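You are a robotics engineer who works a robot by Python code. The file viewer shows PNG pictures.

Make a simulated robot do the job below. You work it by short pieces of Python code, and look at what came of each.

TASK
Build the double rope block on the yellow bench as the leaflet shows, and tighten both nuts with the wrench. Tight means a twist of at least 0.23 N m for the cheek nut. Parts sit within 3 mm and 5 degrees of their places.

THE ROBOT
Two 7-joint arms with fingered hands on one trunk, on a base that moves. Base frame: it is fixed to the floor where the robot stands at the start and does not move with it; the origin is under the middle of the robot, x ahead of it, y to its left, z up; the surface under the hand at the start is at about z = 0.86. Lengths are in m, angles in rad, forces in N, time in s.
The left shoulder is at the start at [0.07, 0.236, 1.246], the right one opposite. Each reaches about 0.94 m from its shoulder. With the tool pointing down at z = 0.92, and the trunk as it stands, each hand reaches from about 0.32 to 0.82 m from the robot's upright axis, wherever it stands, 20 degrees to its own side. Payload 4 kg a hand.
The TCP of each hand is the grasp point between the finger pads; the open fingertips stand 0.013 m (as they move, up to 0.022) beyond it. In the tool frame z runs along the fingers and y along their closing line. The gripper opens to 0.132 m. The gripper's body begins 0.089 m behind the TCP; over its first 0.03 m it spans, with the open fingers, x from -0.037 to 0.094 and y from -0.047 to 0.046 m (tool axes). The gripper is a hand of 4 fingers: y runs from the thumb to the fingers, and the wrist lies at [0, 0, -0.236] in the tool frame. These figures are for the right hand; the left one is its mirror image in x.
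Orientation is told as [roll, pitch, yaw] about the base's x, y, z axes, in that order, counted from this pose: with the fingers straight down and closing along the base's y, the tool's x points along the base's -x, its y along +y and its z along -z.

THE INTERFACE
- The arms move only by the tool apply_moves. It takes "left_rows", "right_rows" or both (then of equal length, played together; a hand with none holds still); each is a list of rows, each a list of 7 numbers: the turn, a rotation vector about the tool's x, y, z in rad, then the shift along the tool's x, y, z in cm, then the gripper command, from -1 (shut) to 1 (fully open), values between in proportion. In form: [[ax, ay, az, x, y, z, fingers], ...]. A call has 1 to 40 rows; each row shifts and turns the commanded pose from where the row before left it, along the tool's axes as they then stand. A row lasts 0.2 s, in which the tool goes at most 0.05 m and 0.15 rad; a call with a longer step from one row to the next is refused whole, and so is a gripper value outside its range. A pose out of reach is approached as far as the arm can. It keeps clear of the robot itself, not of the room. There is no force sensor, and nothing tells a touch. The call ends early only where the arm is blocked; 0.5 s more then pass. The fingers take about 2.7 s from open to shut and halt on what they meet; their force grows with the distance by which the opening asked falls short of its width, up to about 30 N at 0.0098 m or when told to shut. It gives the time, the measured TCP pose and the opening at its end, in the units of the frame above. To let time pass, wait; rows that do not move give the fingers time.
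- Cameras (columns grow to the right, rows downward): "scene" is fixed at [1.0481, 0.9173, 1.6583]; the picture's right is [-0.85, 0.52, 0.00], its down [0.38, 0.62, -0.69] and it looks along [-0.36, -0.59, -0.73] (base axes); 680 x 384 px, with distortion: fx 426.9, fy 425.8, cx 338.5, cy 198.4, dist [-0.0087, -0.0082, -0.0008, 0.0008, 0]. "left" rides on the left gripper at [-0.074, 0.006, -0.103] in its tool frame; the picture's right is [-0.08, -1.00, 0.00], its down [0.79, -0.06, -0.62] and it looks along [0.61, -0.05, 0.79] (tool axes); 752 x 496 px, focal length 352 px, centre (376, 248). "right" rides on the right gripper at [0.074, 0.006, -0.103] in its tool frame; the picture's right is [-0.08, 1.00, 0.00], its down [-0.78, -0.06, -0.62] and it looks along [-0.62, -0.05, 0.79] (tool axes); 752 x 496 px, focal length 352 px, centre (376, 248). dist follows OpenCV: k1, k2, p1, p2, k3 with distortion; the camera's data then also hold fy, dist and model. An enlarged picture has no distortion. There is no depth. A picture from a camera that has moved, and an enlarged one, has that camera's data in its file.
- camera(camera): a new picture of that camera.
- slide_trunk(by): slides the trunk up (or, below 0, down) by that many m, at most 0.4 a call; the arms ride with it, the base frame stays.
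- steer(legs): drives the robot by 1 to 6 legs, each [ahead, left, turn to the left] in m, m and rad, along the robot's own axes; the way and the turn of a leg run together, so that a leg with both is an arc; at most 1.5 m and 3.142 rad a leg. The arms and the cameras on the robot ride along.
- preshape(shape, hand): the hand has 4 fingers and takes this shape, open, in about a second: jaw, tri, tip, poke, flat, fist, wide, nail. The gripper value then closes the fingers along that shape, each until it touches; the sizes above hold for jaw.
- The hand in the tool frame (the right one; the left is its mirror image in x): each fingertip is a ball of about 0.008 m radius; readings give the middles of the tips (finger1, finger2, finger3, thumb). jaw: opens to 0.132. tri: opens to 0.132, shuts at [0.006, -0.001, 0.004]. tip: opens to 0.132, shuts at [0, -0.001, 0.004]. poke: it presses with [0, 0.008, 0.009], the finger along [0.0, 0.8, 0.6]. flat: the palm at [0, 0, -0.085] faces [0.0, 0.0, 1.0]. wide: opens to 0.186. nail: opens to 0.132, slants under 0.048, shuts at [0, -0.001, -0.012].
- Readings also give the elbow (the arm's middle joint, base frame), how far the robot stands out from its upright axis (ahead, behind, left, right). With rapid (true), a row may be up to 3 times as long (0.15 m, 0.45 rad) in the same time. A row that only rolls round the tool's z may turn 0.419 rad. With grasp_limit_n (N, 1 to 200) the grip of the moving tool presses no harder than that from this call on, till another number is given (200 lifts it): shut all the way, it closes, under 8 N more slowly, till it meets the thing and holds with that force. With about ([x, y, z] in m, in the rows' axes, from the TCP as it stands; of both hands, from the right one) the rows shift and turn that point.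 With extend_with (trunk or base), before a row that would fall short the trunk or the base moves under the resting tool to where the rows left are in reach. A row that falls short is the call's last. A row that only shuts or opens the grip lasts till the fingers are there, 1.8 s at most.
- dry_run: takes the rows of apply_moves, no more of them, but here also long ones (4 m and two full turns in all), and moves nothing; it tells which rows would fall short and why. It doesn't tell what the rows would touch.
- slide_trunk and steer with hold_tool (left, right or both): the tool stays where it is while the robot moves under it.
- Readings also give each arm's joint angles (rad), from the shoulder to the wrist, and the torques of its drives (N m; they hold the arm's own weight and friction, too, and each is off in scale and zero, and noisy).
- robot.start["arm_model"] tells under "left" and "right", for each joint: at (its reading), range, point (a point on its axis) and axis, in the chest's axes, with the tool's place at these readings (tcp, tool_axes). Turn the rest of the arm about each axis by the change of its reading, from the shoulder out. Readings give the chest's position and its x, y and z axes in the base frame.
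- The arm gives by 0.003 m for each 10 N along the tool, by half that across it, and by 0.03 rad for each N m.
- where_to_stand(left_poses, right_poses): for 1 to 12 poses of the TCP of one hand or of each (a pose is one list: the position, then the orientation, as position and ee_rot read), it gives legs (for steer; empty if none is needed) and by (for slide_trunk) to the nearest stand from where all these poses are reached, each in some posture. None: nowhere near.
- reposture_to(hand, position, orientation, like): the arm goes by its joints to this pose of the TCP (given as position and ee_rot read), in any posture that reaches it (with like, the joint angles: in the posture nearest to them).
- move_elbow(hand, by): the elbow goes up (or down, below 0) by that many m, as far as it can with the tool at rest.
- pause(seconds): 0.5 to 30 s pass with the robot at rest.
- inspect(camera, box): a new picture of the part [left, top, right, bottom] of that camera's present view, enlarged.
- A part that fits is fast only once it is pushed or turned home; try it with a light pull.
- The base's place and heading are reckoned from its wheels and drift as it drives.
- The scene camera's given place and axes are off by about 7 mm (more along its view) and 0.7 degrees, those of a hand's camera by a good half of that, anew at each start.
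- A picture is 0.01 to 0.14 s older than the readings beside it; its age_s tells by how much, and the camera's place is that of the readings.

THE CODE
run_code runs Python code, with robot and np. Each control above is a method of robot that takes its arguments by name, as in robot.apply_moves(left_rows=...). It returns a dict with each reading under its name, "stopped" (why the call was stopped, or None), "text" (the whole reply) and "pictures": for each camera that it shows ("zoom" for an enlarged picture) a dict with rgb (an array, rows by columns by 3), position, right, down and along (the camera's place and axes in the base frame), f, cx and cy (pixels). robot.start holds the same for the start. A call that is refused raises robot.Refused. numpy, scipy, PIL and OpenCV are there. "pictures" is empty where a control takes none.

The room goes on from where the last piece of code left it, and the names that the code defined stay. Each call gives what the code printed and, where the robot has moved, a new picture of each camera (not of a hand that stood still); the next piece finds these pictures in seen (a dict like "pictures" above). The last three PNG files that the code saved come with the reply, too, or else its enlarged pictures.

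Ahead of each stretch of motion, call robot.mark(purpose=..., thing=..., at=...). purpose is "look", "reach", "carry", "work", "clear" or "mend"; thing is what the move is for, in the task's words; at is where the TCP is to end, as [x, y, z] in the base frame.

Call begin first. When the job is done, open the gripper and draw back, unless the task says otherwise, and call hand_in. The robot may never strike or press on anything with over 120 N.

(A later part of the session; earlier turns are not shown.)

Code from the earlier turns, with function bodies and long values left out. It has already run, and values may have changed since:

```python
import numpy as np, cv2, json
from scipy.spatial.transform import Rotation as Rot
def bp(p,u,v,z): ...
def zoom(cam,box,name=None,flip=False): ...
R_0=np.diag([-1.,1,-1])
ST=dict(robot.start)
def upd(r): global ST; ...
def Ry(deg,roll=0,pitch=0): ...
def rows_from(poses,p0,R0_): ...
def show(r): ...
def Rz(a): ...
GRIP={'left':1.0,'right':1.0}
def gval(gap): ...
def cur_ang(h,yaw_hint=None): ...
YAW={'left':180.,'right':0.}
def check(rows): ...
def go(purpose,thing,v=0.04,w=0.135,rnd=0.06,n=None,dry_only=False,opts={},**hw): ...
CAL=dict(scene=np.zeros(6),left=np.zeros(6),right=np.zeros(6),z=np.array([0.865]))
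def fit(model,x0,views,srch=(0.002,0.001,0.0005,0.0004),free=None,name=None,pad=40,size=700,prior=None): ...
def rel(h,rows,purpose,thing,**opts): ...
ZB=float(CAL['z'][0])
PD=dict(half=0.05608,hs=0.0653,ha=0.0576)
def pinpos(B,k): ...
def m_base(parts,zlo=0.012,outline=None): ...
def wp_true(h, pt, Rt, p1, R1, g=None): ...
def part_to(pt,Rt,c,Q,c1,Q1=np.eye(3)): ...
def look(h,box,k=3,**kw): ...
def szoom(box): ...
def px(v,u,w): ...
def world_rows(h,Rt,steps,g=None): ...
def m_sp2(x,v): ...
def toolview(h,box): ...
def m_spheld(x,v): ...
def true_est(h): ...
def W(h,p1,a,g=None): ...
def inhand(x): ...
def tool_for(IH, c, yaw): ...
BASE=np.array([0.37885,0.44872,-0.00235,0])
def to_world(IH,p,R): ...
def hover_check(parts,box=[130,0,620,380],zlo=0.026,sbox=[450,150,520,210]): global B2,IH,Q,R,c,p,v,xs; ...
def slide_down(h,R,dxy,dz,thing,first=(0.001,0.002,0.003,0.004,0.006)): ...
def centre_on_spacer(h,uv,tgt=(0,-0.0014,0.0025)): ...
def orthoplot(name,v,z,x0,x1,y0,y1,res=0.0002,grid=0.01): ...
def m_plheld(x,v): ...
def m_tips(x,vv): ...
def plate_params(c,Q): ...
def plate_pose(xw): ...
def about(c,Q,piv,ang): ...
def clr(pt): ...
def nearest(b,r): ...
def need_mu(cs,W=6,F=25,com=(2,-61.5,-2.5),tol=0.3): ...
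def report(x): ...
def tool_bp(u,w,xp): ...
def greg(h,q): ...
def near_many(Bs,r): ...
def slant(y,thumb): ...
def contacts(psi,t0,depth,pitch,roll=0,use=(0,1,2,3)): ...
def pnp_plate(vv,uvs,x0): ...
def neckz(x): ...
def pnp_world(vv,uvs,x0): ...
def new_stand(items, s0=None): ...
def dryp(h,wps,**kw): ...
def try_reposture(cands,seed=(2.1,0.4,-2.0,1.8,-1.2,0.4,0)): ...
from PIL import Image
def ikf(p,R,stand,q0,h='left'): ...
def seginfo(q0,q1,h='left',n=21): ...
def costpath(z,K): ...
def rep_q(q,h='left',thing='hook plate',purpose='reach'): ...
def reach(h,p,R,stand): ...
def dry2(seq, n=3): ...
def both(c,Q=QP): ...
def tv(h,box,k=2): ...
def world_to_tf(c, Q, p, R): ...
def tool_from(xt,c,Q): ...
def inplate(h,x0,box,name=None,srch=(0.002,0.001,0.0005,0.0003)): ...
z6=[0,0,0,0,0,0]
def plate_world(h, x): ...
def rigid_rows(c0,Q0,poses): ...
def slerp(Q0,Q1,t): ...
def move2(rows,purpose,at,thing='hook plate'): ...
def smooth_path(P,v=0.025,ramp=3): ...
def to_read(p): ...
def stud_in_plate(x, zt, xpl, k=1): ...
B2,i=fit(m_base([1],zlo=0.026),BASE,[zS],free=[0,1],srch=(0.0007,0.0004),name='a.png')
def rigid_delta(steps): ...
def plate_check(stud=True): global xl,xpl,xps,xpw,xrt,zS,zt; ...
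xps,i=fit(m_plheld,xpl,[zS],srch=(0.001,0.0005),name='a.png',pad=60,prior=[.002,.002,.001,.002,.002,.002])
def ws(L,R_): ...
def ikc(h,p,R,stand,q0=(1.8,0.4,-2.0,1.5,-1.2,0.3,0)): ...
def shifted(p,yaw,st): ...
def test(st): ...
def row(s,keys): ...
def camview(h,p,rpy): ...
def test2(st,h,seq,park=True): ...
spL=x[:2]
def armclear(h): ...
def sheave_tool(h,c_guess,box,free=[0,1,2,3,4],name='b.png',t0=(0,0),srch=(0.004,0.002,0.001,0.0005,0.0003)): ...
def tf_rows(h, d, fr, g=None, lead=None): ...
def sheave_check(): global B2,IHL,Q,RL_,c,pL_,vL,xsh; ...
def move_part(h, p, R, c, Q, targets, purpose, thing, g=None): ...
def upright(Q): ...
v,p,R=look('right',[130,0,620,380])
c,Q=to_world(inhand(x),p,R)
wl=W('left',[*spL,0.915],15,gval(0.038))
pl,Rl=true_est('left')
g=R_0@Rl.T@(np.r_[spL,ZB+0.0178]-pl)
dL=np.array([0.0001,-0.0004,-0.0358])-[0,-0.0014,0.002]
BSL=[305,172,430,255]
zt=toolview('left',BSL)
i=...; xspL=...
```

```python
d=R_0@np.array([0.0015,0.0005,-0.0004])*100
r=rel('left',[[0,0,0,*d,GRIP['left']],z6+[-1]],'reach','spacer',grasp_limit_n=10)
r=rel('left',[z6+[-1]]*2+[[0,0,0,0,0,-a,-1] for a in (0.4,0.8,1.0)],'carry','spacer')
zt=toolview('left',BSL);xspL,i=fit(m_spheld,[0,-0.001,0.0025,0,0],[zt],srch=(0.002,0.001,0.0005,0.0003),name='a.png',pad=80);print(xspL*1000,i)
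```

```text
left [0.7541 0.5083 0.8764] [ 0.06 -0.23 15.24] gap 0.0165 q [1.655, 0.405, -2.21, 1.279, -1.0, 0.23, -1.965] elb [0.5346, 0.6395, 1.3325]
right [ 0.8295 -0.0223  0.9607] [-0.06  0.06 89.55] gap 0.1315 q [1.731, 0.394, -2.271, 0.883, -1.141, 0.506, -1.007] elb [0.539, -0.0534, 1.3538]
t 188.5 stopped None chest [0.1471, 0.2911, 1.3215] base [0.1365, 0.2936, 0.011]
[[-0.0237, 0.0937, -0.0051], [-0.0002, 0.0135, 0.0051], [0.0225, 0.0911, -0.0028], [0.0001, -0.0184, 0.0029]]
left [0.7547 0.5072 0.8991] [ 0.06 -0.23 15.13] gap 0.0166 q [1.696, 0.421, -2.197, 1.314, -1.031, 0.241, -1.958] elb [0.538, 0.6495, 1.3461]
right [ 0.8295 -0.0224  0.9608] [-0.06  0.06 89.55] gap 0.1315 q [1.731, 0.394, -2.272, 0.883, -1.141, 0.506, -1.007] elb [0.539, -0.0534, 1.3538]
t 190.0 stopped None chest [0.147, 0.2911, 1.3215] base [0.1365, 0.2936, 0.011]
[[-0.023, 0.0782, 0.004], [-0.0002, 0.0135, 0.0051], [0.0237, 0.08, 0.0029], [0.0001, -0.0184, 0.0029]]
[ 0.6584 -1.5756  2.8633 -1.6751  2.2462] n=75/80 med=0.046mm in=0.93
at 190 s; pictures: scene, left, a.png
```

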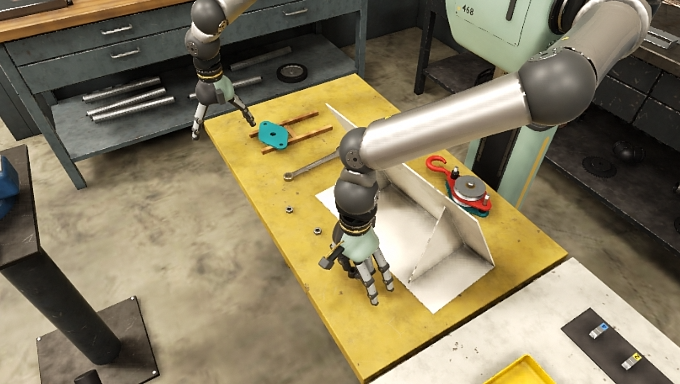

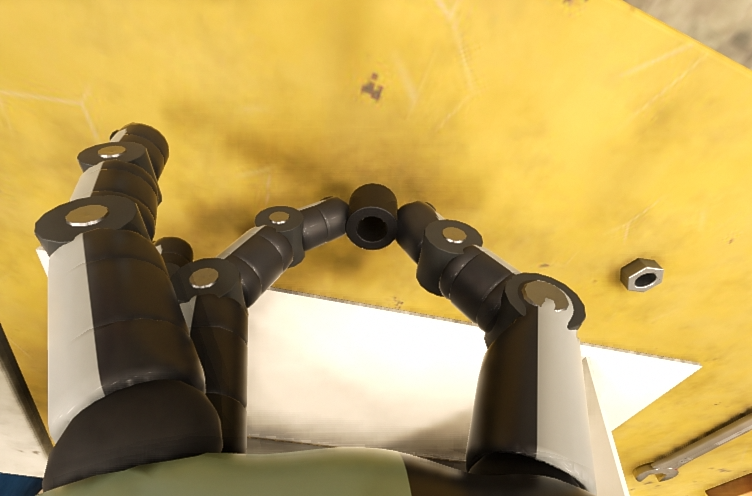

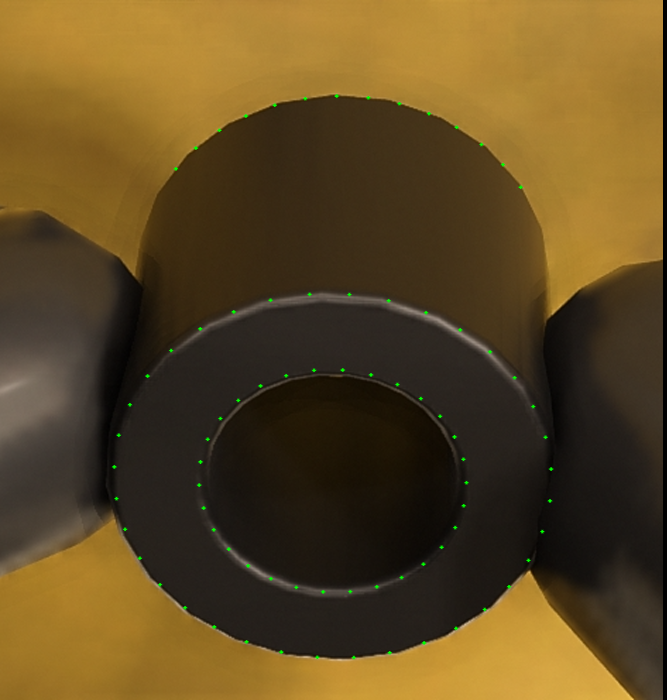

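```python
r=go('carry','spacer',v=0.04,left=[(np.array([0.752,0.507,1.08]),15,None),(np.array([0.73,0.507,1.195]),25,None),(np.array([0.62,0.51,1.19]),80,None)])
if r is not None and not r['stopped']:
    robot.mark(purpose='carry',thing='spacer',at=[0.48,0.51,1.19])
    r=upd(robot.steer(legs=[[-0.135,0.0,0.0]]));show(r);STAND=6
    for h in YAW: YAW[h]=cur_ang(h)[2]
    o=new_stand([('left',[170,0,520,330]),('right',[230,0,620,330])],s0=CAL['s',4])
    zt=toolview('left',BSL);xspL,i=fit(m_spheld,xspL,[zt],srch=(0.002,0.001,0.0005,0.0003),name='a.png',pad=80);print(xspL*1000,i);IHL=inhand(xspL)
    pt,Rt=tool_for(IHL,[*pinpos(BASE,1),ZB+PD['hs']+0.006+0.0178],89);wl=W('left',pt,Rt)
    r=go('carry','spacer',v=0.035,left=[(wl[0]+[0.012,0.0,0.10],wl[1],None),wl])
```

```text
16 rows: every row is in reach
left [0.6225 0.5116 1.189 ] [ 0.11  0.23 80.16] gap 0.0166 q [2.463, 0.642, -2.197, 1.965, -1.281, 0.618, -0.559] elb [0.4066, 0.7149, 1.5376]
right [ 0.8294 -0.0219  0.9609] [-0.06  0.06 89.55] gap 0.1315 q [1.73, 0.391, -2.274, 0.876, -1.141, 0.511, -1.009] elb [0.5414, -0.0544, 1.3535]
t 193.6 stopped None chest [0.1455, 0.291, 1.3225] base [0.1365, 0.2936, 0.011]
left [0.4859 0.5099 1.1905] [ 0.11  0.23 80.16] gap 0.0166 q [2.463, 0.641, -2.197, 1.962, -1.281, 0.618, -0.564] elb [0.271, 0.7157, 1.5394]
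right [ 0.6935 -0.0239  0.9612] [-0.06  0.06 89.55] gap 0.1315 q [1.73, 0.389, -2.274, 0.873, -1.141, 0.513, -1.009] elb [0.4096, -0.0527, 1.355]
t 195.5 stopped None chest [0.0105, 0.2888, 1.3204] base [0.0048, 0.2916, 0.008]
located n=1121 med=0.14mm d= [-0.07 -0.72  0.98  1.56 -2.07  0.47] sd [0.15 0.13 0.19 0.33 0.26 0.14]
tcp [0.4897 0.5069 1.1916] [ 0.08  0.08 79.69]
located n=355 med=0.08mm d= [ 0.72 -0.42  0.09  0.08 -0.78  0.51] sd [0.37 0.22 0.23 1.07 0.94 0.92]
tcp [ 0.6931 -0.0289  0.9611] [ 0.01  0.09 89.23]
stand [ 2.8542 -2.5817 -7.3521]
[ 0.2926 -1.5992  2.634  -2.0266  0.0012] n=80/80 med=0.032mm in=0.82
10 rows: every row is in reach
left [0.3744 0.5076 0.9472] [ 1.09  0.23 89.21] gap 0.0166 q [1.862, 0.799, -2.171, 2.314, -1.148, -0.089, -0.162] elb [0.3287, 0.7568, 1.379]
right [ 0.6937 -0.0229  0.9611] [-0.06  0.06 89.55] gap 0.1315 q [1.728, 0.391, -2.272, 0.876, -1.14, 0.51, -1.007] elb [0.4093, -0.0523, 1.3539]
t 197.8 stopped None chest [0.0112, 0.2897, 1.3213] base [0.0051, 0.2916, 0.008]
at 198 s; pictures: scene, right, left, a.png
```

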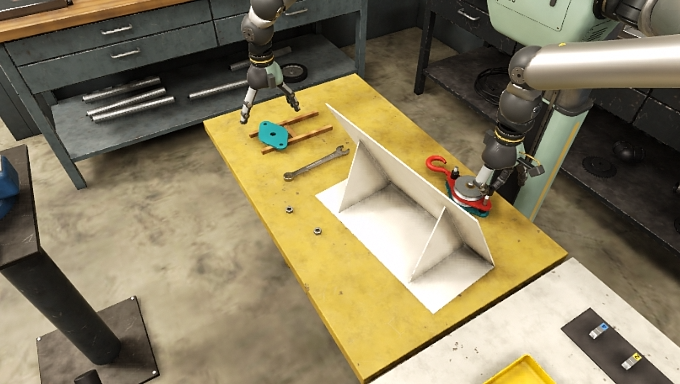

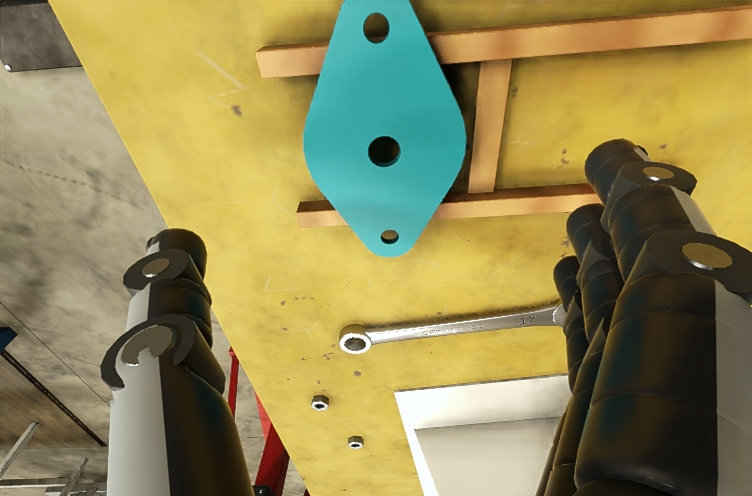

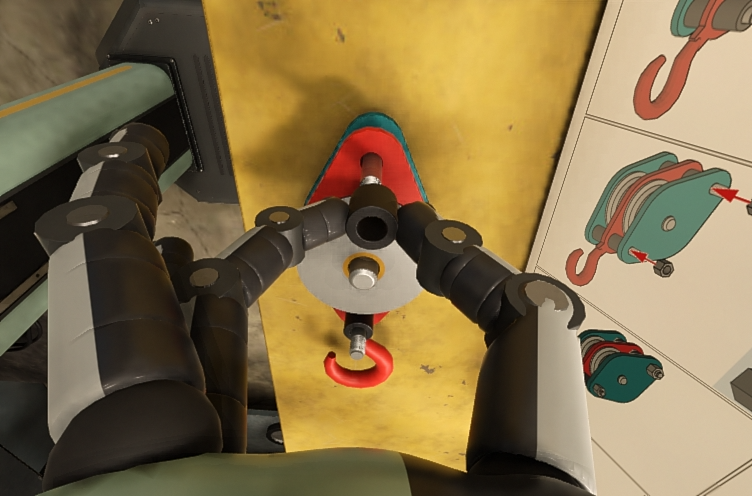

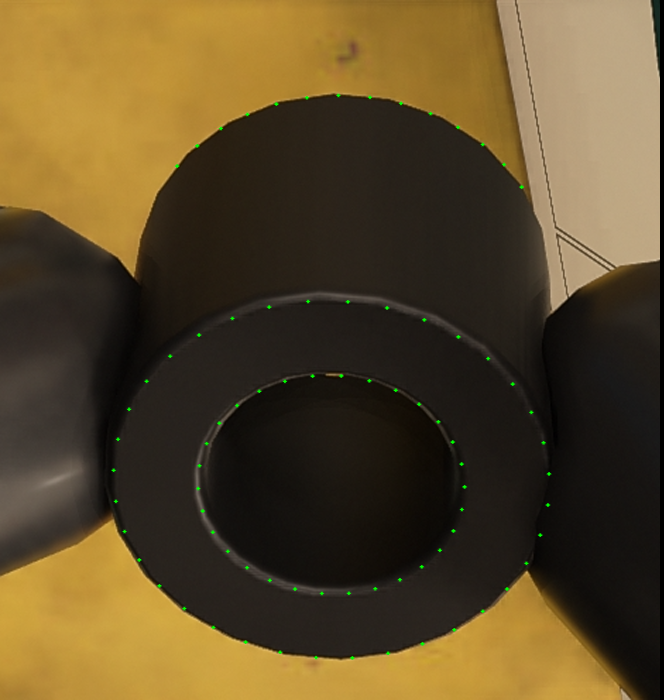

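```python
def hover_checkL(parts=[-1,0,1],zlo=0.048,sbox=[460,160,510,205]):
    global v,p,R,IHL,B2,c,Q,xs,xspL
    v,p,R=look('left',[200,0,620,450])
    zt=toolview('left',BSL);xspL,i=fit(m_spheld,xspL,[zt],srch=(0.0015,0.0007,0.0003,0.00015),name='a.png',pad=80);print('in hand',xspL*1000,i);IHL=inhand(xspL)
    B2,i=fit(m_base(parts,zlo=zlo),BASE,[v],free=[0,1,2,3],prior=[.002,.002,.0003,.0002],srch=(0.001,0.0005,0.0003),name='b.png');print('base',B2*1000,i)
    c,Q=to_world(IHL,p,R);bot=c-Q[:,2]*0.0178
    print('top',c*1000,'bottom',bot*1000,'tilt deg',np.degrees(Q[:2,2]))
    print('offset',(bot[:2]-pinpos(B2,1))*1000,'gap',(bot[2]-ZB-B2[3]-PD['hs'])*1000)
    zS=szoom(sbox);xs,i=fit(m_spheld,[*c,*(Rot.from_matrix(Q@Rz(-np.arctan2(Q[1,0],Q[0,0]))).as_rotvec()[:2]/10)],[zS],free=[0,1],srch=(0.0007,0.0004),name='c.png',pad=100);print('scene',xs*1000,i,pinpos(BASE,1)*1000)
hover_checkL()
```

```text
located n=1025 med=0.16mm d= [ 0.43 -0.29  0.38  1.28 -1.08 -0.07] sd [0.09 0.05 0.1  0.19 0.2  0.18]
tcp [0.3801 0.5056 0.9477] [ 1.07  0.02 88.74]
in hand [ 0.7548 -1.6531  2.9817 -1.9611  1.8026] n=69/80 med=0.026mm in=1.00
base [378.7355 449.8424  -2.367    0.6547] n=96/132 med=0.041mm in=0.92
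top [381.8067 506.3495 950.6448] bottom [381.8176 506.0237 932.8478] tilt deg [-0.0351  1.0487]
offset [1.7548 0.117 ] gap 5.416068592732234
scene [381.5862 506.3137 950.6448  -1.8305  -0.0612] n=63/80 med=0.153mm in=0.57 [380.2258 504.7686]
at 198 s; pictures: a.png, b.png, c.png
```

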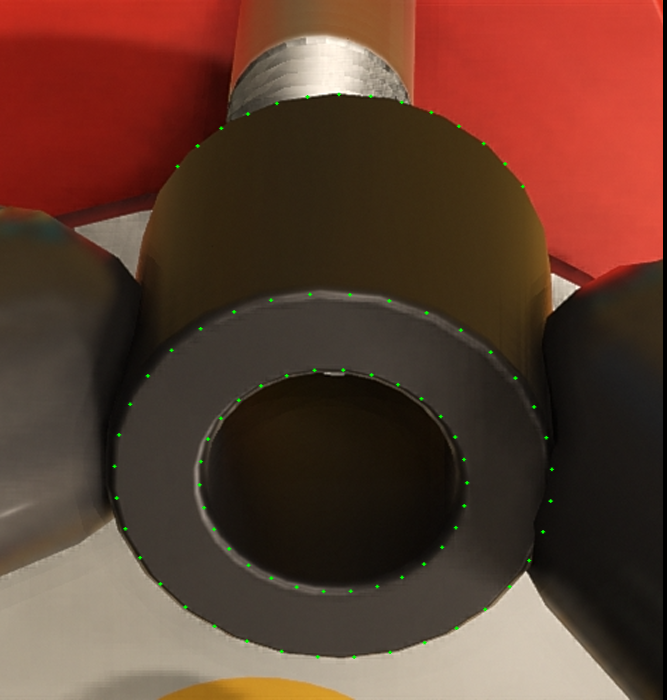

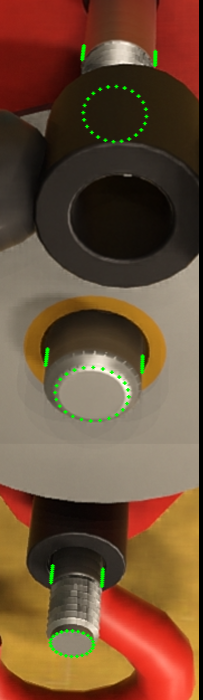

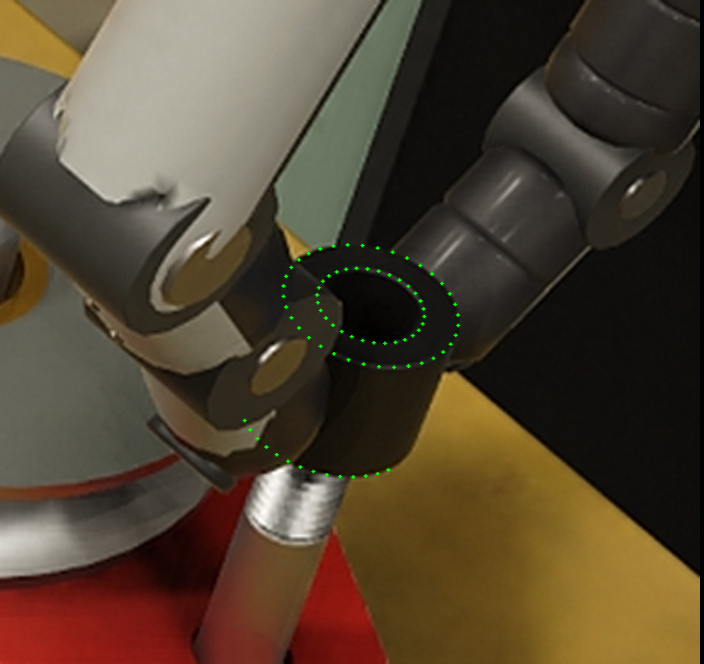

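```python
Qu=slerp(Q,upright(Q),0.7);c1=c+[-0.0015,-0.0011,0]
zs=[0.001,0.003,0.006,0.010,0.016,0.025,0.033,0.039,0.0413]
r=move_part('left',p,R,c,Q,[(c1-[0,0,z],Qu) for z in zs],'carry','spacer')
v,p,R=look('left',[200,0,620,450])
zt=toolview('left',BSL);xspL,i=fit(m_spheld,xspL,[zt],srch=(0.0015,0.0007,0.0003,0.00015),name='a.png',pad=80);print('in hand',xspL*1000,i)
c,Q=to_world(inhand(xspL),p,R);print(c*1000,(c[2]-ZB)*1000,pinpos(BASE,1)*1000)
```

```text
left [0.3726 0.5076 0.9059] [ 1.32 -0.63 89.67] gap 0.0166 q [1.756, 0.757, -2.201, 2.25, -1.103, -0.18, -0.182] elb [0.3411, 0.7462, 1.3562]
right [ 0.6937 -0.0232  0.961 ] [-0.06  0.06 89.55] gap 0.1315 q [1.728, 0.391, -2.274, 0.876, -1.14, 0.51, -1.009] elb [0.4093, -0.0523, 1.3539]
t 199.8 stopped None chest [0.0112, 0.2894, 1.3213] base [0.0051, 0.2916, 0.008]
[[-0.023, 0.0782, 0.004], [-0.0002, 0.0135, 0.0051], [0.0237, 0.08, 0.0029], [0.0001, -0.0184, 0.0029]]
located n=287 med=0.15mm d= [ 0.87  1.23  1.01  0.06 -2.21 -0.03] sd [0.12 0.07 0.16 0.47 0.33 0.31]
tcp [0.3779 0.5038 0.9067] [ 1.33 -0.66 89.23]
in hand [ 0.9313 -1.5858  3.5135 -2.4229  0.9976] n=68/80 med=0.040mm in=1.00
[379.5601 504.6882 910.2303] 48.75326925256973 [380.2258 504.7686]
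at 200 s; pictures: scene, left, a.png
```

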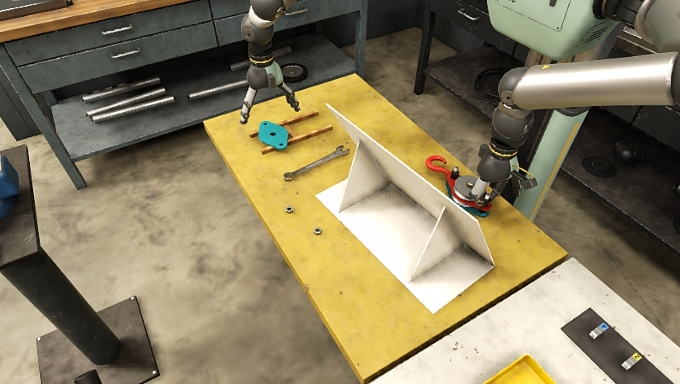

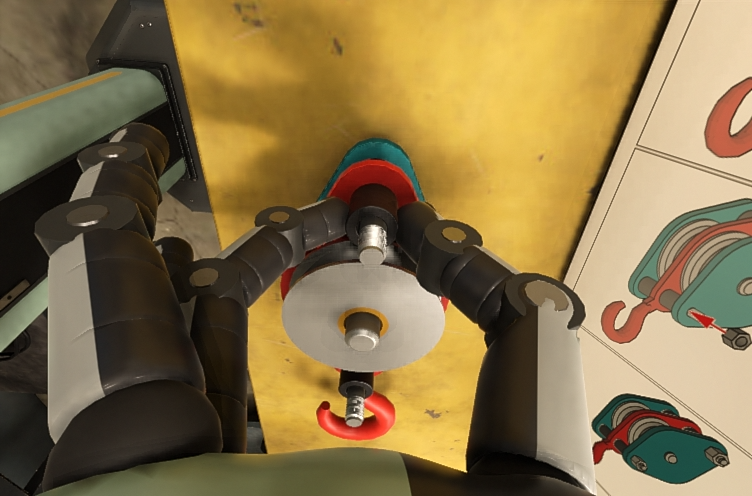

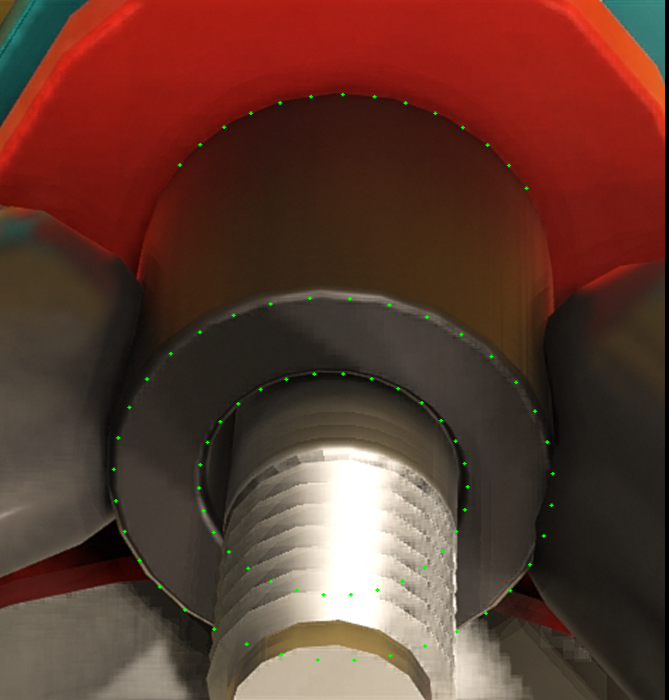

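```python
r=rel('left',[z6+[gval(0.038)]],'clear','spacer')
vR,pR_,RR_=look('right',[230,0,620,330])
xt0=np.array([0.6919,-0.0299,ZB+0.0196,0,0,np.radians(-1.2)/10])
xt,i=fit(m_plheld,xt0,[vR],srch=(0.002,0.001,0.0005,0.0003),name='a.png');print(xt*1000,i,(xt[2]-ZB)*1000)
for uv,z in [((482,60),0.004),((511,60),0.004),((470,192),0.004),((494,192),0.004)]:
    print(bp(vR,(uv[0]-230)*3,uv[1]*3,ZB+z))
Image.fromarray(zoom('right',[420,20,560,230])['rgb']).save('b.png')
```

```text
left [0.3726 0.5076 0.9063] [ 1.32 -0.63 89.67] gap 0.0382 q [1.758, 0.759, -2.201, 2.251, -1.103, -0.18, -0.182] elb [0.3378, 0.7506, 1.3539]
right [ 0.6936 -0.0232  0.961 ] [-0.06  0.06 89.55] gap 0.1315 q [1.728, 0.391, -2.274, 0.874, -1.14, 0.51, -1.009] elb [0.4093, -0.0523, 1.3539]
t 201.3 stopped None chest [0.0111, 0.2894, 1.3213] base [0.0051, 0.2916, 0.008]
[[-0.0228, 0.0991, -0.009], [-0.0004, 0.0266, 0.0049], [0.0229, 0.0999, -0.0098], [-0.0002, -0.0286, 0.0036]]
located n=353 med=0.09mm d= [ 0.06 -0.94  0.11 -0.41  1.15 -1.04] sd [0.33 0.21 0.22 1.05 0.84 0.81]
tcp [ 0.6939 -0.0289  0.9604] [ 0.    0.12 89.17]
[691.8535 -29.7588 881.2129  -0.4458   0.8194  -2.0428] n=148/158 med=0.047mm in=0.97 19.73588234634449
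[ 0.6402 -0.0663  0.8655]
[ 0.626  -0.0649  0.8655]
[0.6412 0.0074 0.8655]
[0.6264 0.0088 0.8655]
at 201 s; pictures: scene, left, a.png, b.png
```

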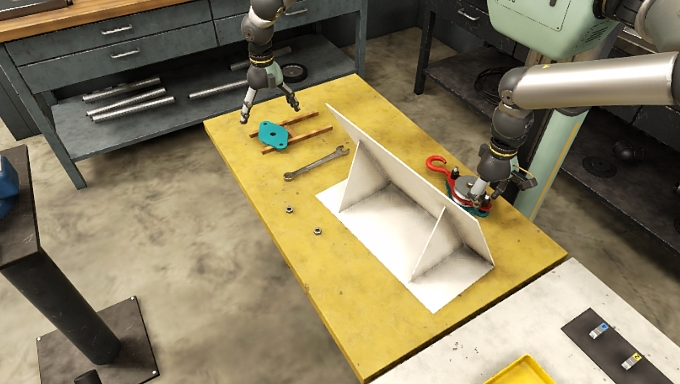

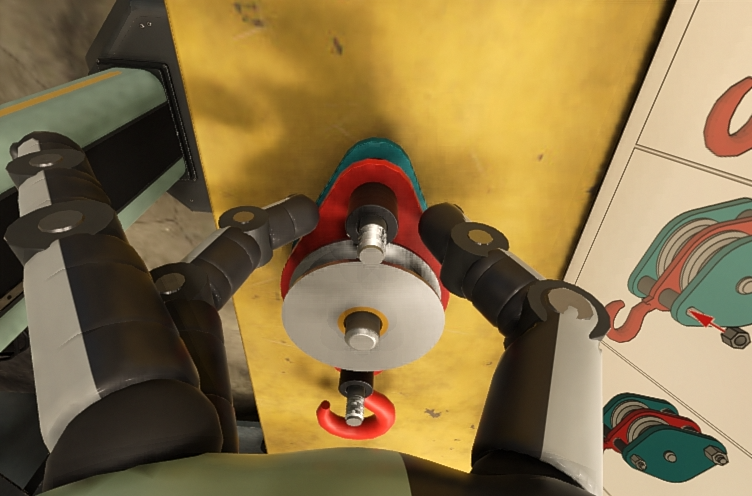

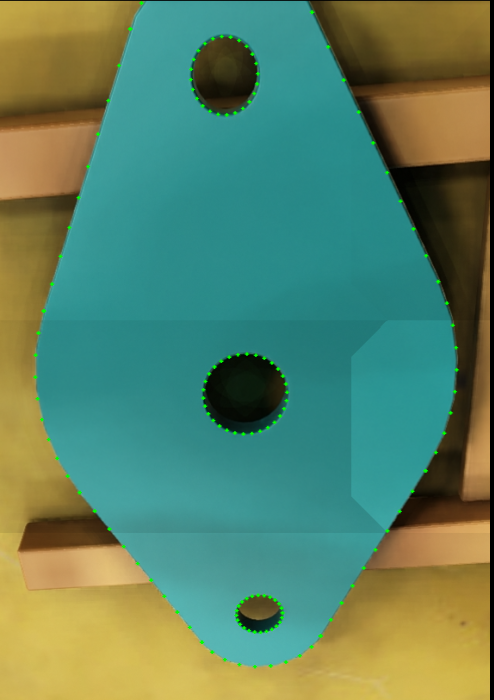

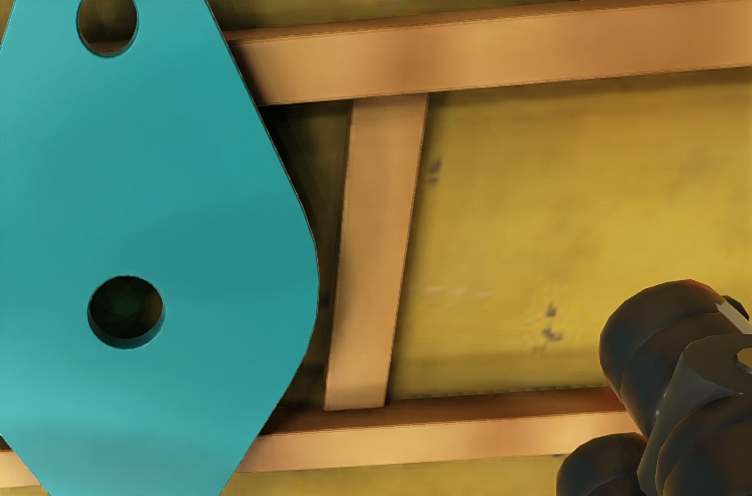

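```python
cT,QT=np.r_[xt[:2],ZB+0.0196],Rz(xt[5]*10)
RT=Ry(90+np.degrees(xt[5]*10),1.2,0);tT=np.r_[cT[:2],ZB+0.0169]-RT@[0,-0.0005,0]
wr=wp_true('right',pR_,RR_,tT+[0,0,0.003],RT,gval(0.102))
pl=np.array(ST['left_position'])
r=go('reach','teal cheek',v=0.03,rnd=0.04,right=[(wr[0]+[0,0,0.04],wr[1],gval(0.102)),wr],left=[(pl+[0,0,0.07],None,None),(np.array([0.385,0.63,0.98]),89,None)])
BT=[200,20,576,330]
xtr=inplate('right',plate_params(*world_to_tf(cT,QT,tT+[0,0,0.003],RT)),BT,'a.png')
```

```text
8 rows: every row is in reach
left [0.3871 0.6276 0.98  ] [-0.17  0.   88.69] gap 0.0385 q [2.039, 1.201, -2.224, 2.279, -1.302, -0.016, -0.578] elb [0.2118, 0.8403, 1.3703]
right [ 0.6924 -0.0243  0.8816] [ 1.32 -0.11 89.32] gap 0.102 q [1.545, 0.318, -2.264, 0.67, -1.086, 0.524, -1.063] elb [0.4153, -0.0306, 1.2918]
t 204.1 stopped None chest [0.0118, 0.2905, 1.3202] base [0.0051, 0.2916, 0.008]
right [  -0.04   -0.38   -0.66   -1.72    0.59 -157.14] n=109/158 med=0.069mm in=0.88
    [-59.5 -22.6  -4.6] 12.8
    [-59.8   0.   -3.5] 9.0
    [-59.8  23.1  -3. ] 13.3
    [60.3 -0.1 -3.2] 9.5
at 204 s; pictures: scene, right, left, a.png
```

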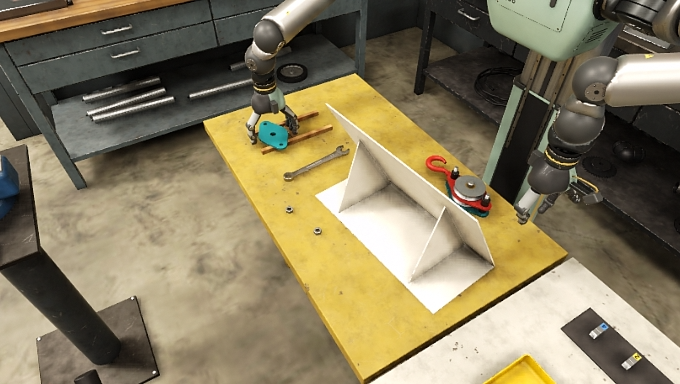

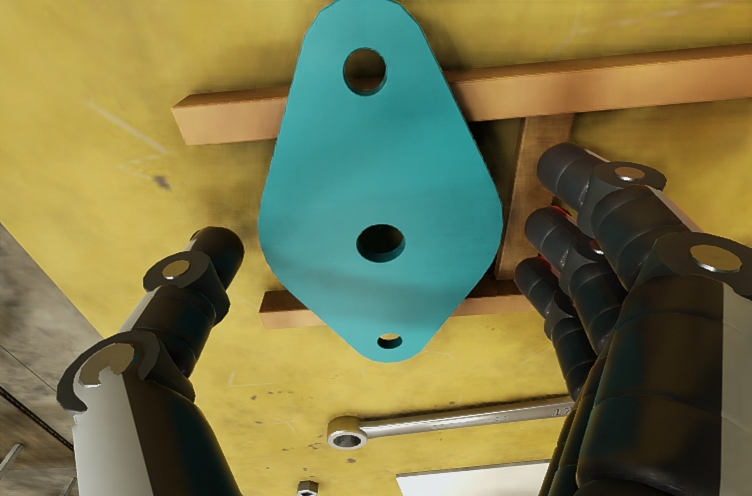

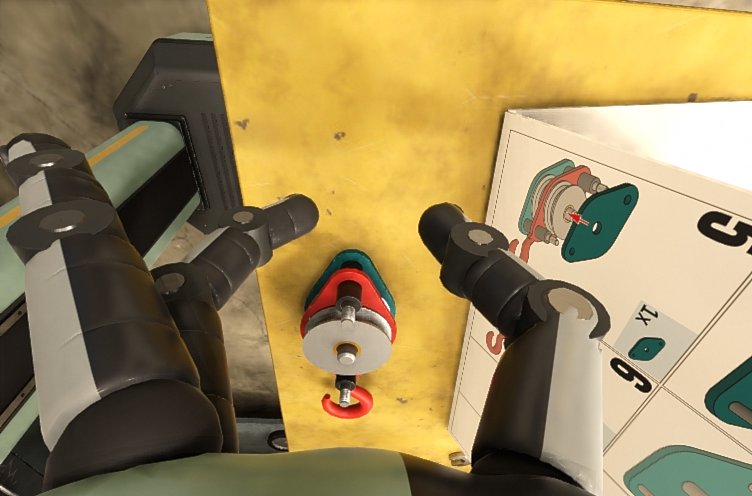

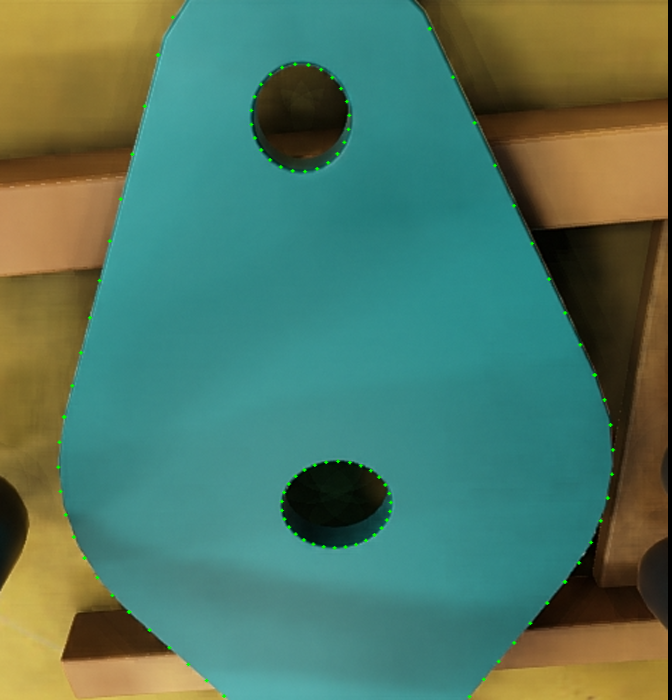

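```python
BT=[170,30,620,327]
r=rel('right',[[0,0,0,0,0,0.3,GRIP['right']],z6+[-1]],'reach','teal cheek',grasp_limit_n=11)
xtr[2]+=0.003
xtr=inplate('right',xtr,BT,'b.png')
r=rel('right',[z6+[-1]]*2+world_rows('right',RT,[[0,0,a] for a in (0.003,0.007,0.010)],-1),'carry','teal cheek')
xtr=inplate('right',xtr,BT,'a.png')
```

```text
left [0.3869 0.6276 0.9801] [-0.17  0.   88.69] gap 0.0385 q [2.039, 1.201, -2.224, 2.278, -1.302, -0.016, -0.578] elb [0.2118, 0.8403, 1.3703]
right [ 0.6916 -0.0255  0.879 ] [ 1.32 -0.11 89.32] gap 0.0784 q [1.538, 0.314, -2.267, 0.66, -1.08, 0.529, -1.063] elb [0.4171, -0.0259, 1.2905]
t 206.0 stopped None chest [0.0115, 0.2905, 1.3202] base [0.0051, 0.2916, 0.008]
[[0.0226, 0.0439, 0.0062], [-0.0003, 0.0498, 0.004], [-0.0234, 0.0445, 0.0049], [0.0, -0.0527, 0.0035]]
right [   0.09   -0.59    2.     -2.11    0.65 -157.08] n=104/158 med=0.064mm in=0.89
    [-44.7 -22.6  -7.4] -0.3
    [-50.5   0.2  -4.9] -0.3
    [-45.2  23.4  -5.8] 0.1
    [52.  -0.1 -6.6] 1.3
left [0.3871 0.6274 0.9801] [-0.11 -0.11 88.87] gap 0.0385 q [2.04, 1.201, -2.224, 2.279, -1.304, -0.017, -0.578] elb [0.2121, 0.8418, 1.3697]
right [ 0.691  -0.0248  0.9   ] [ 1.32 -0.17 89.32] gap 0.0749 q [1.581, 0.339, -2.25, 0.716, -1.112, 0.511, -1.061] elb [0.4148, -0.0366, 1.3044]
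t 207.6 stopped None chest [0.0121, 0.2902, 1.3202] base [0.0051, 0.2916, 0.008]
[[0.0226, 0.0434, 0.0052], [-0.0003, 0.0472, 0.0049], [-0.0227, 0.0431, 0.0047], [-0.0005, -0.0495, 0.0028]]
right [   0.18   -0.43    1.75   -1.31    1.   -156.84] n=101/158 med=0.053mm in=0.87
    [-44.  -22.6  -6.6] -1.2
    [-47.7   0.3  -6. ] -3.0
    [-43.6  22.7  -5.7] -1.7
    [49.   0.2 -5.2] -1.8
at 208 s; pictures: scene, right, b.png, a.png
```

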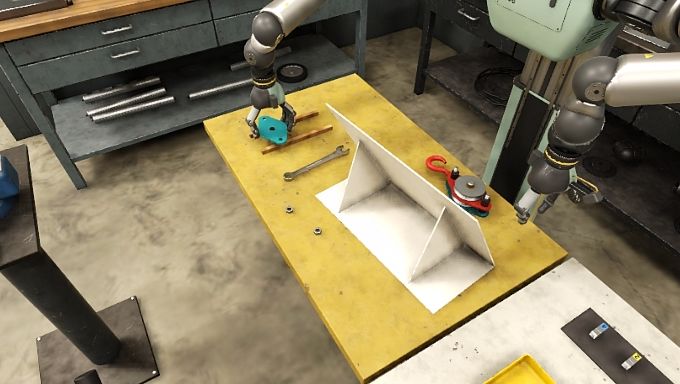

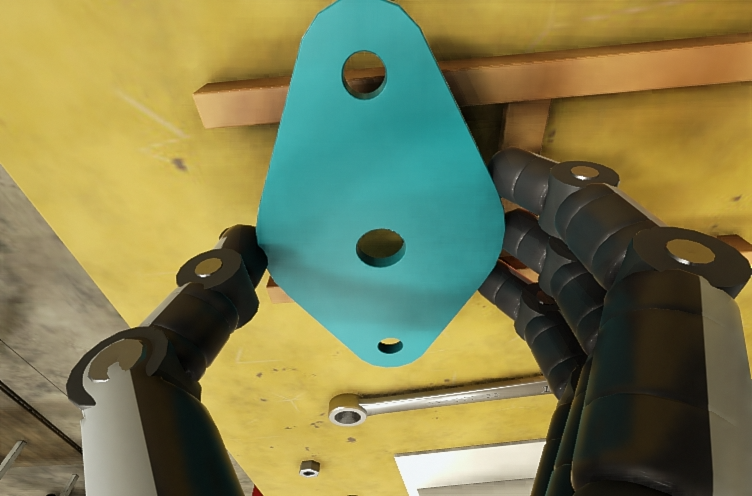

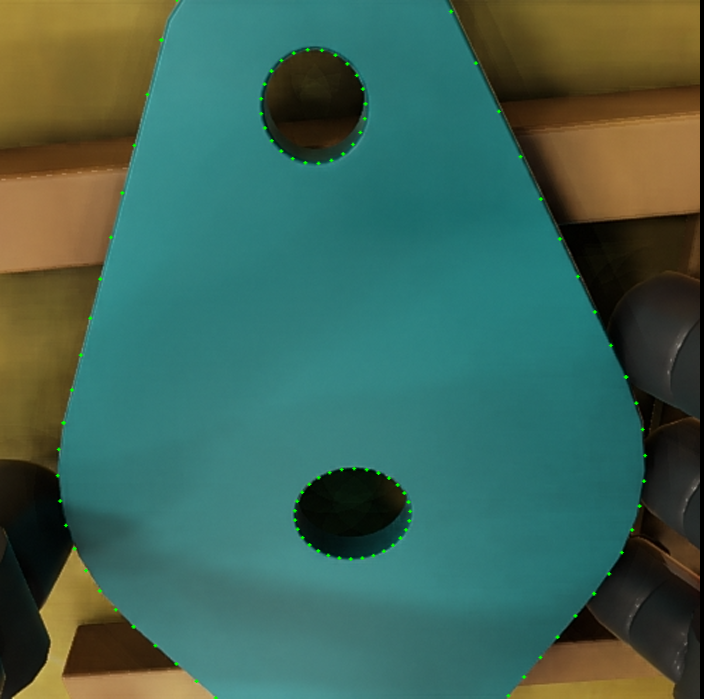

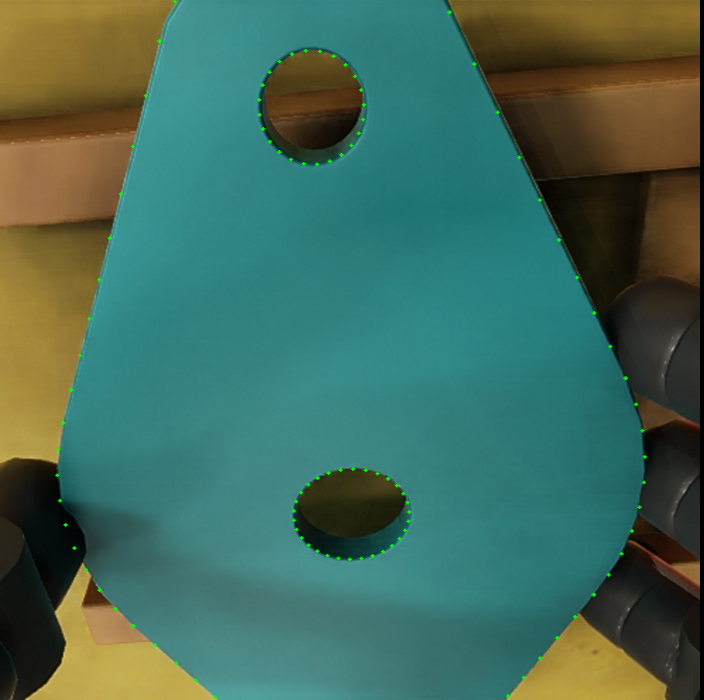

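```python
def teal_world():
    c,Q=plate_pose(xtr);return c,Q
p,R=true_est('right');ct,Qt=plate_pose(xtr);c,Q=p+R@R_0.T@ct,R@R_0.T@Qt
Q1=Rz(BASE[2]*10);cH=np.r_[BASE[:2],ZB+0.0765]
X,u=smooth_path([c,[0.63,0.01,0.945],[0.46,0.15,0.96],[0.39,0.30,0.962],[0.379,0.42,0.957],cH],v=0.036,ramp=2)
print(len(X))
ps=[part_to(p,R,c,Q,x,slerp(Q,Q1,t))+(-1,) for x,t in zip(X,u)];rows=rows_from(ps,p,R);d=check({'right_rows':rows});print(d)
if 'every row' in d: r=rel('right',rows,'carry','teal cheek')
def teal_check():
    global xtr,v,p,R,c,Q,xps,zt,xpr
    xtr=inplate('right',xtr,BT)
    v,p,R=look('right',[130,0,620,440])
    ct,Qt=plate_pose(xtr);c,Q=p+R@R_0.T@ct,R@R_0.T@Qt;xpr=plate_params(c,Q);print('plate (right cam)',xpr*1000,'base',BASE*1000)
    zS=szoom([420,135,520,215]);xps,i=fit(m_plheld,xpr,[zS],free=[0,1,5],srch=(0.001,0.0005),name='a.png',pad=60);print('scene',xps*1000,i)
    zt=toolview('right',[302,30,427,113])
teal_check();y=stud_in_plate(xtr,zt,xpr,-1)
```

```text
20
every row is in reach
left [0.3871 0.6281 0.9798] [-0.11 -0.11 88.87] gap 0.0385 q [2.037, 1.194, -2.224, 2.278, -1.3, -0.016, -0.572] elb [0.2138, 0.8399, 1.3726]
right [0.3753 0.4518 0.9332] [ 0.92 -0.34 89.27] gap 0.0747 q [1.681, -0.279, -1.909, 1.567, -1.19, 0.115, 0.302] elb [0.3996, 0.1823, 1.3447]
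t 212.6 stopped None chest [0.011, 0.2915, 1.3201] base [0.0051, 0.2916, 0.008]
[[0.0237, 0.042, 0.0049], [-0.0003, 0.0472, 0.0049], [-0.0227, 0.0431, 0.0047], [0.0004, -0.0504, 0.0045]]
right [   0.34   -0.47    1.21   -1.07    1.08 -156.81] n=103/158 med=0.050mm in=0.84
    [-42.6 -23.9  -5.9] -1.9
    [-47.7   0.1  -5.6] -3.0
    [-43.6  22.5  -5.2] -1.7
    [49.9 -0.8 -6.3] -0.8
located n=361 med=0.23mm d= [ 2.78  0.19  0.15  0.49 -0.96 -0.98] sd [0.21 0.13 0.21 0.67 0.46 0.51]
tcp [0.3796 0.4495 0.9328] [ 0.9  -0.4  88.79]
plate (right cam) [380.1214 449.8599 933.9815  -0.3764   0.5085  -1.8426] base [378.8864 448.7046  -2.3886   0.    ]
scene [379.5959 449.9522 933.9815  -0.3764   0.5085  -1.4716] n=136/158 med=0.132mm in=0.65
expected [ -1.483  -57.2288  -7.4327] seen [ -1.8755 -57.3136  -7.4327] n=25/36 med=0.022mm in=1.00
at 213 s; pictures: scene, right, a.png, c.png
```

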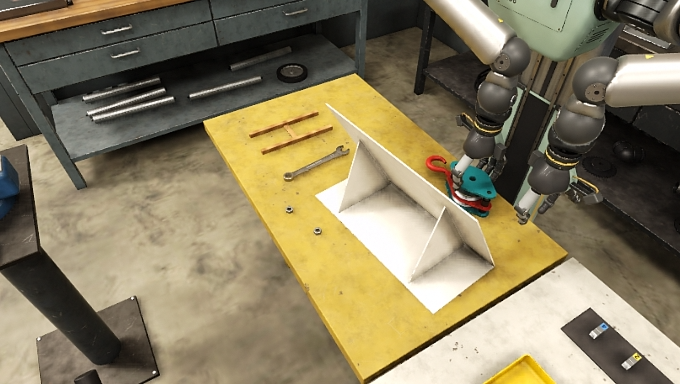

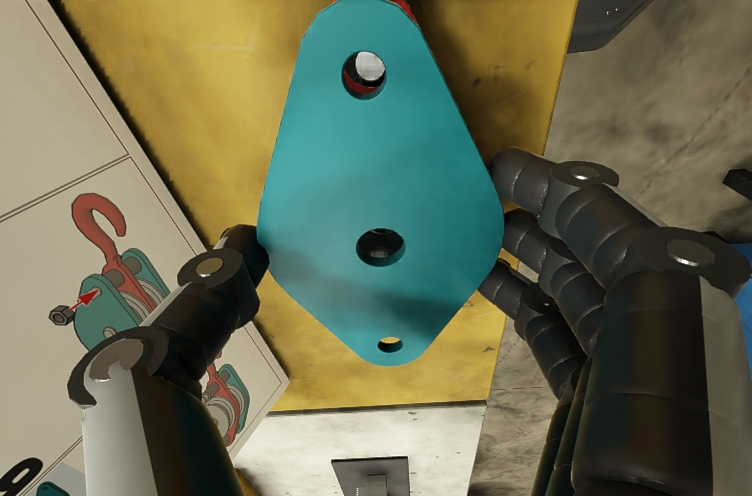

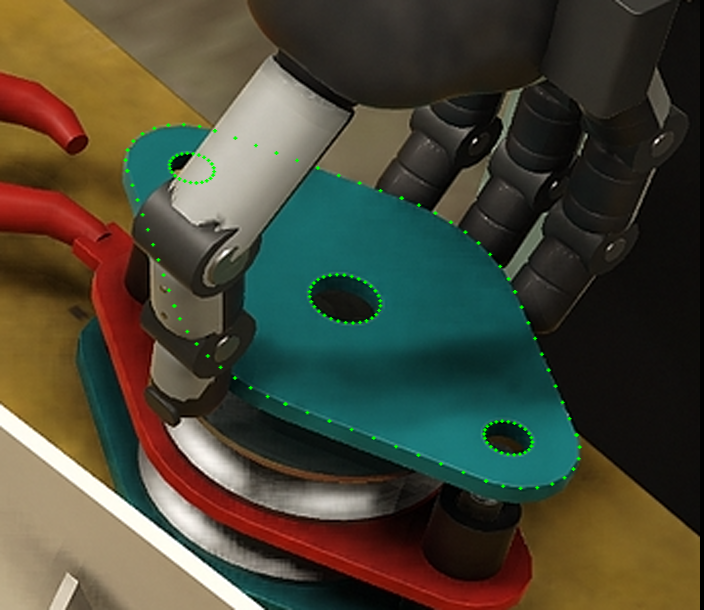

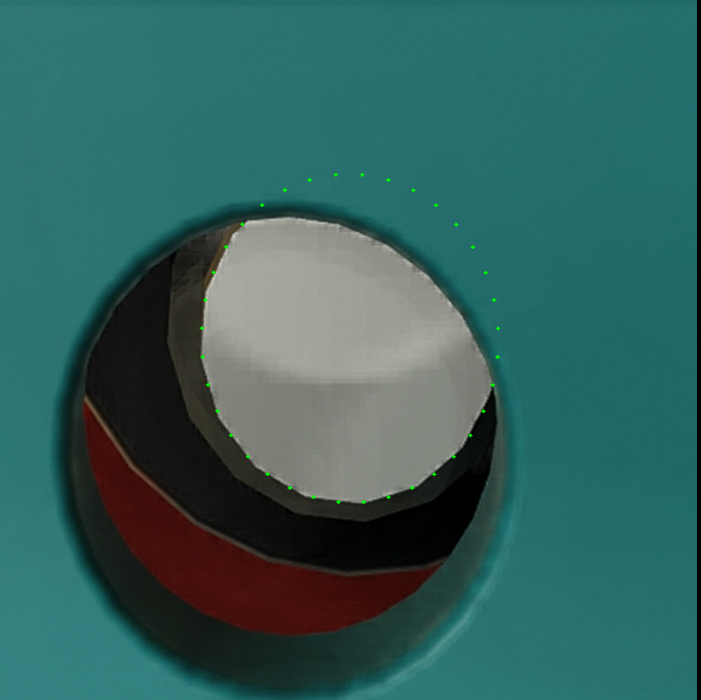

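```python
c1=c+[-0.0012,-0.0012,0];Qu=Rz(-0.007)@upright(Q)
r=move_part('right',p,R,c,Q,[(c1,Qu),(c1,Qu)]+[(c1-[0,0,z],Qu) for z in (0.001,0.0025,0.005,0.008)],'carry','teal cheek')
teal_check();Image.fromarray(zt['rgb']).save('c.png')
```

```text
left [0.3871 0.628  0.9798] [-0.17 -0.11 88.87] gap 0.0385 q [2.037, 1.194, -2.224, 2.278, -1.3, -0.016, -0.572] elb [0.2138, 0.8399, 1.3726]
right [0.3751 0.45   0.9248] [ 0.34 -0.46 88.69] gap 0.0747 q [1.667, -0.279, -1.922, 1.574, -1.182, 0.089, 0.316] elb [0.4037, 0.1801, 1.3403]
t 214.1 stopped None chest [0.011, 0.2914, 1.3201] base [0.0051, 0.2916, 0.008]
[[0.0237, 0.042, 0.0049], [-0.0003, 0.0472, 0.0049], [-0.0227, 0.0431, 0.0047], [0.0004, -0.0504, 0.0045]]
right [   0.35   -0.43    1.18   -1.15    0.92 -156.75] n=100/158 med=0.056mm in=0.83
    [-42.6 -23.9  -5.8] -2.0
    [-47.7   0.2  -5.5] -3.1
    [-43.5  22.5  -5.2] -1.8
    [49.9 -0.9 -6.3] -0.8
located n=350 med=0.24mm d= [ 2.08  0.39 -1.12  2.37 -1.74 -1.89] sd [0.21 0.12 0.2  0.65 0.47 0.55]
tcp [0.3791 0.4481 0.9249] [ 0.3  -0.52 88.32]
plate (right cam) [379.5433 448.4228 926.1086  -0.0291  -0.6202  -2.5909] base [378.8864 448.7046  -2.3886   0.    ]
scene [379.2137 448.0234 926.1086  -0.0291  -0.6202  -1.7964] n=130/158 med=0.130mm in=0.68
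at 214 s; pictures: scene, right, a.png, c.png
```

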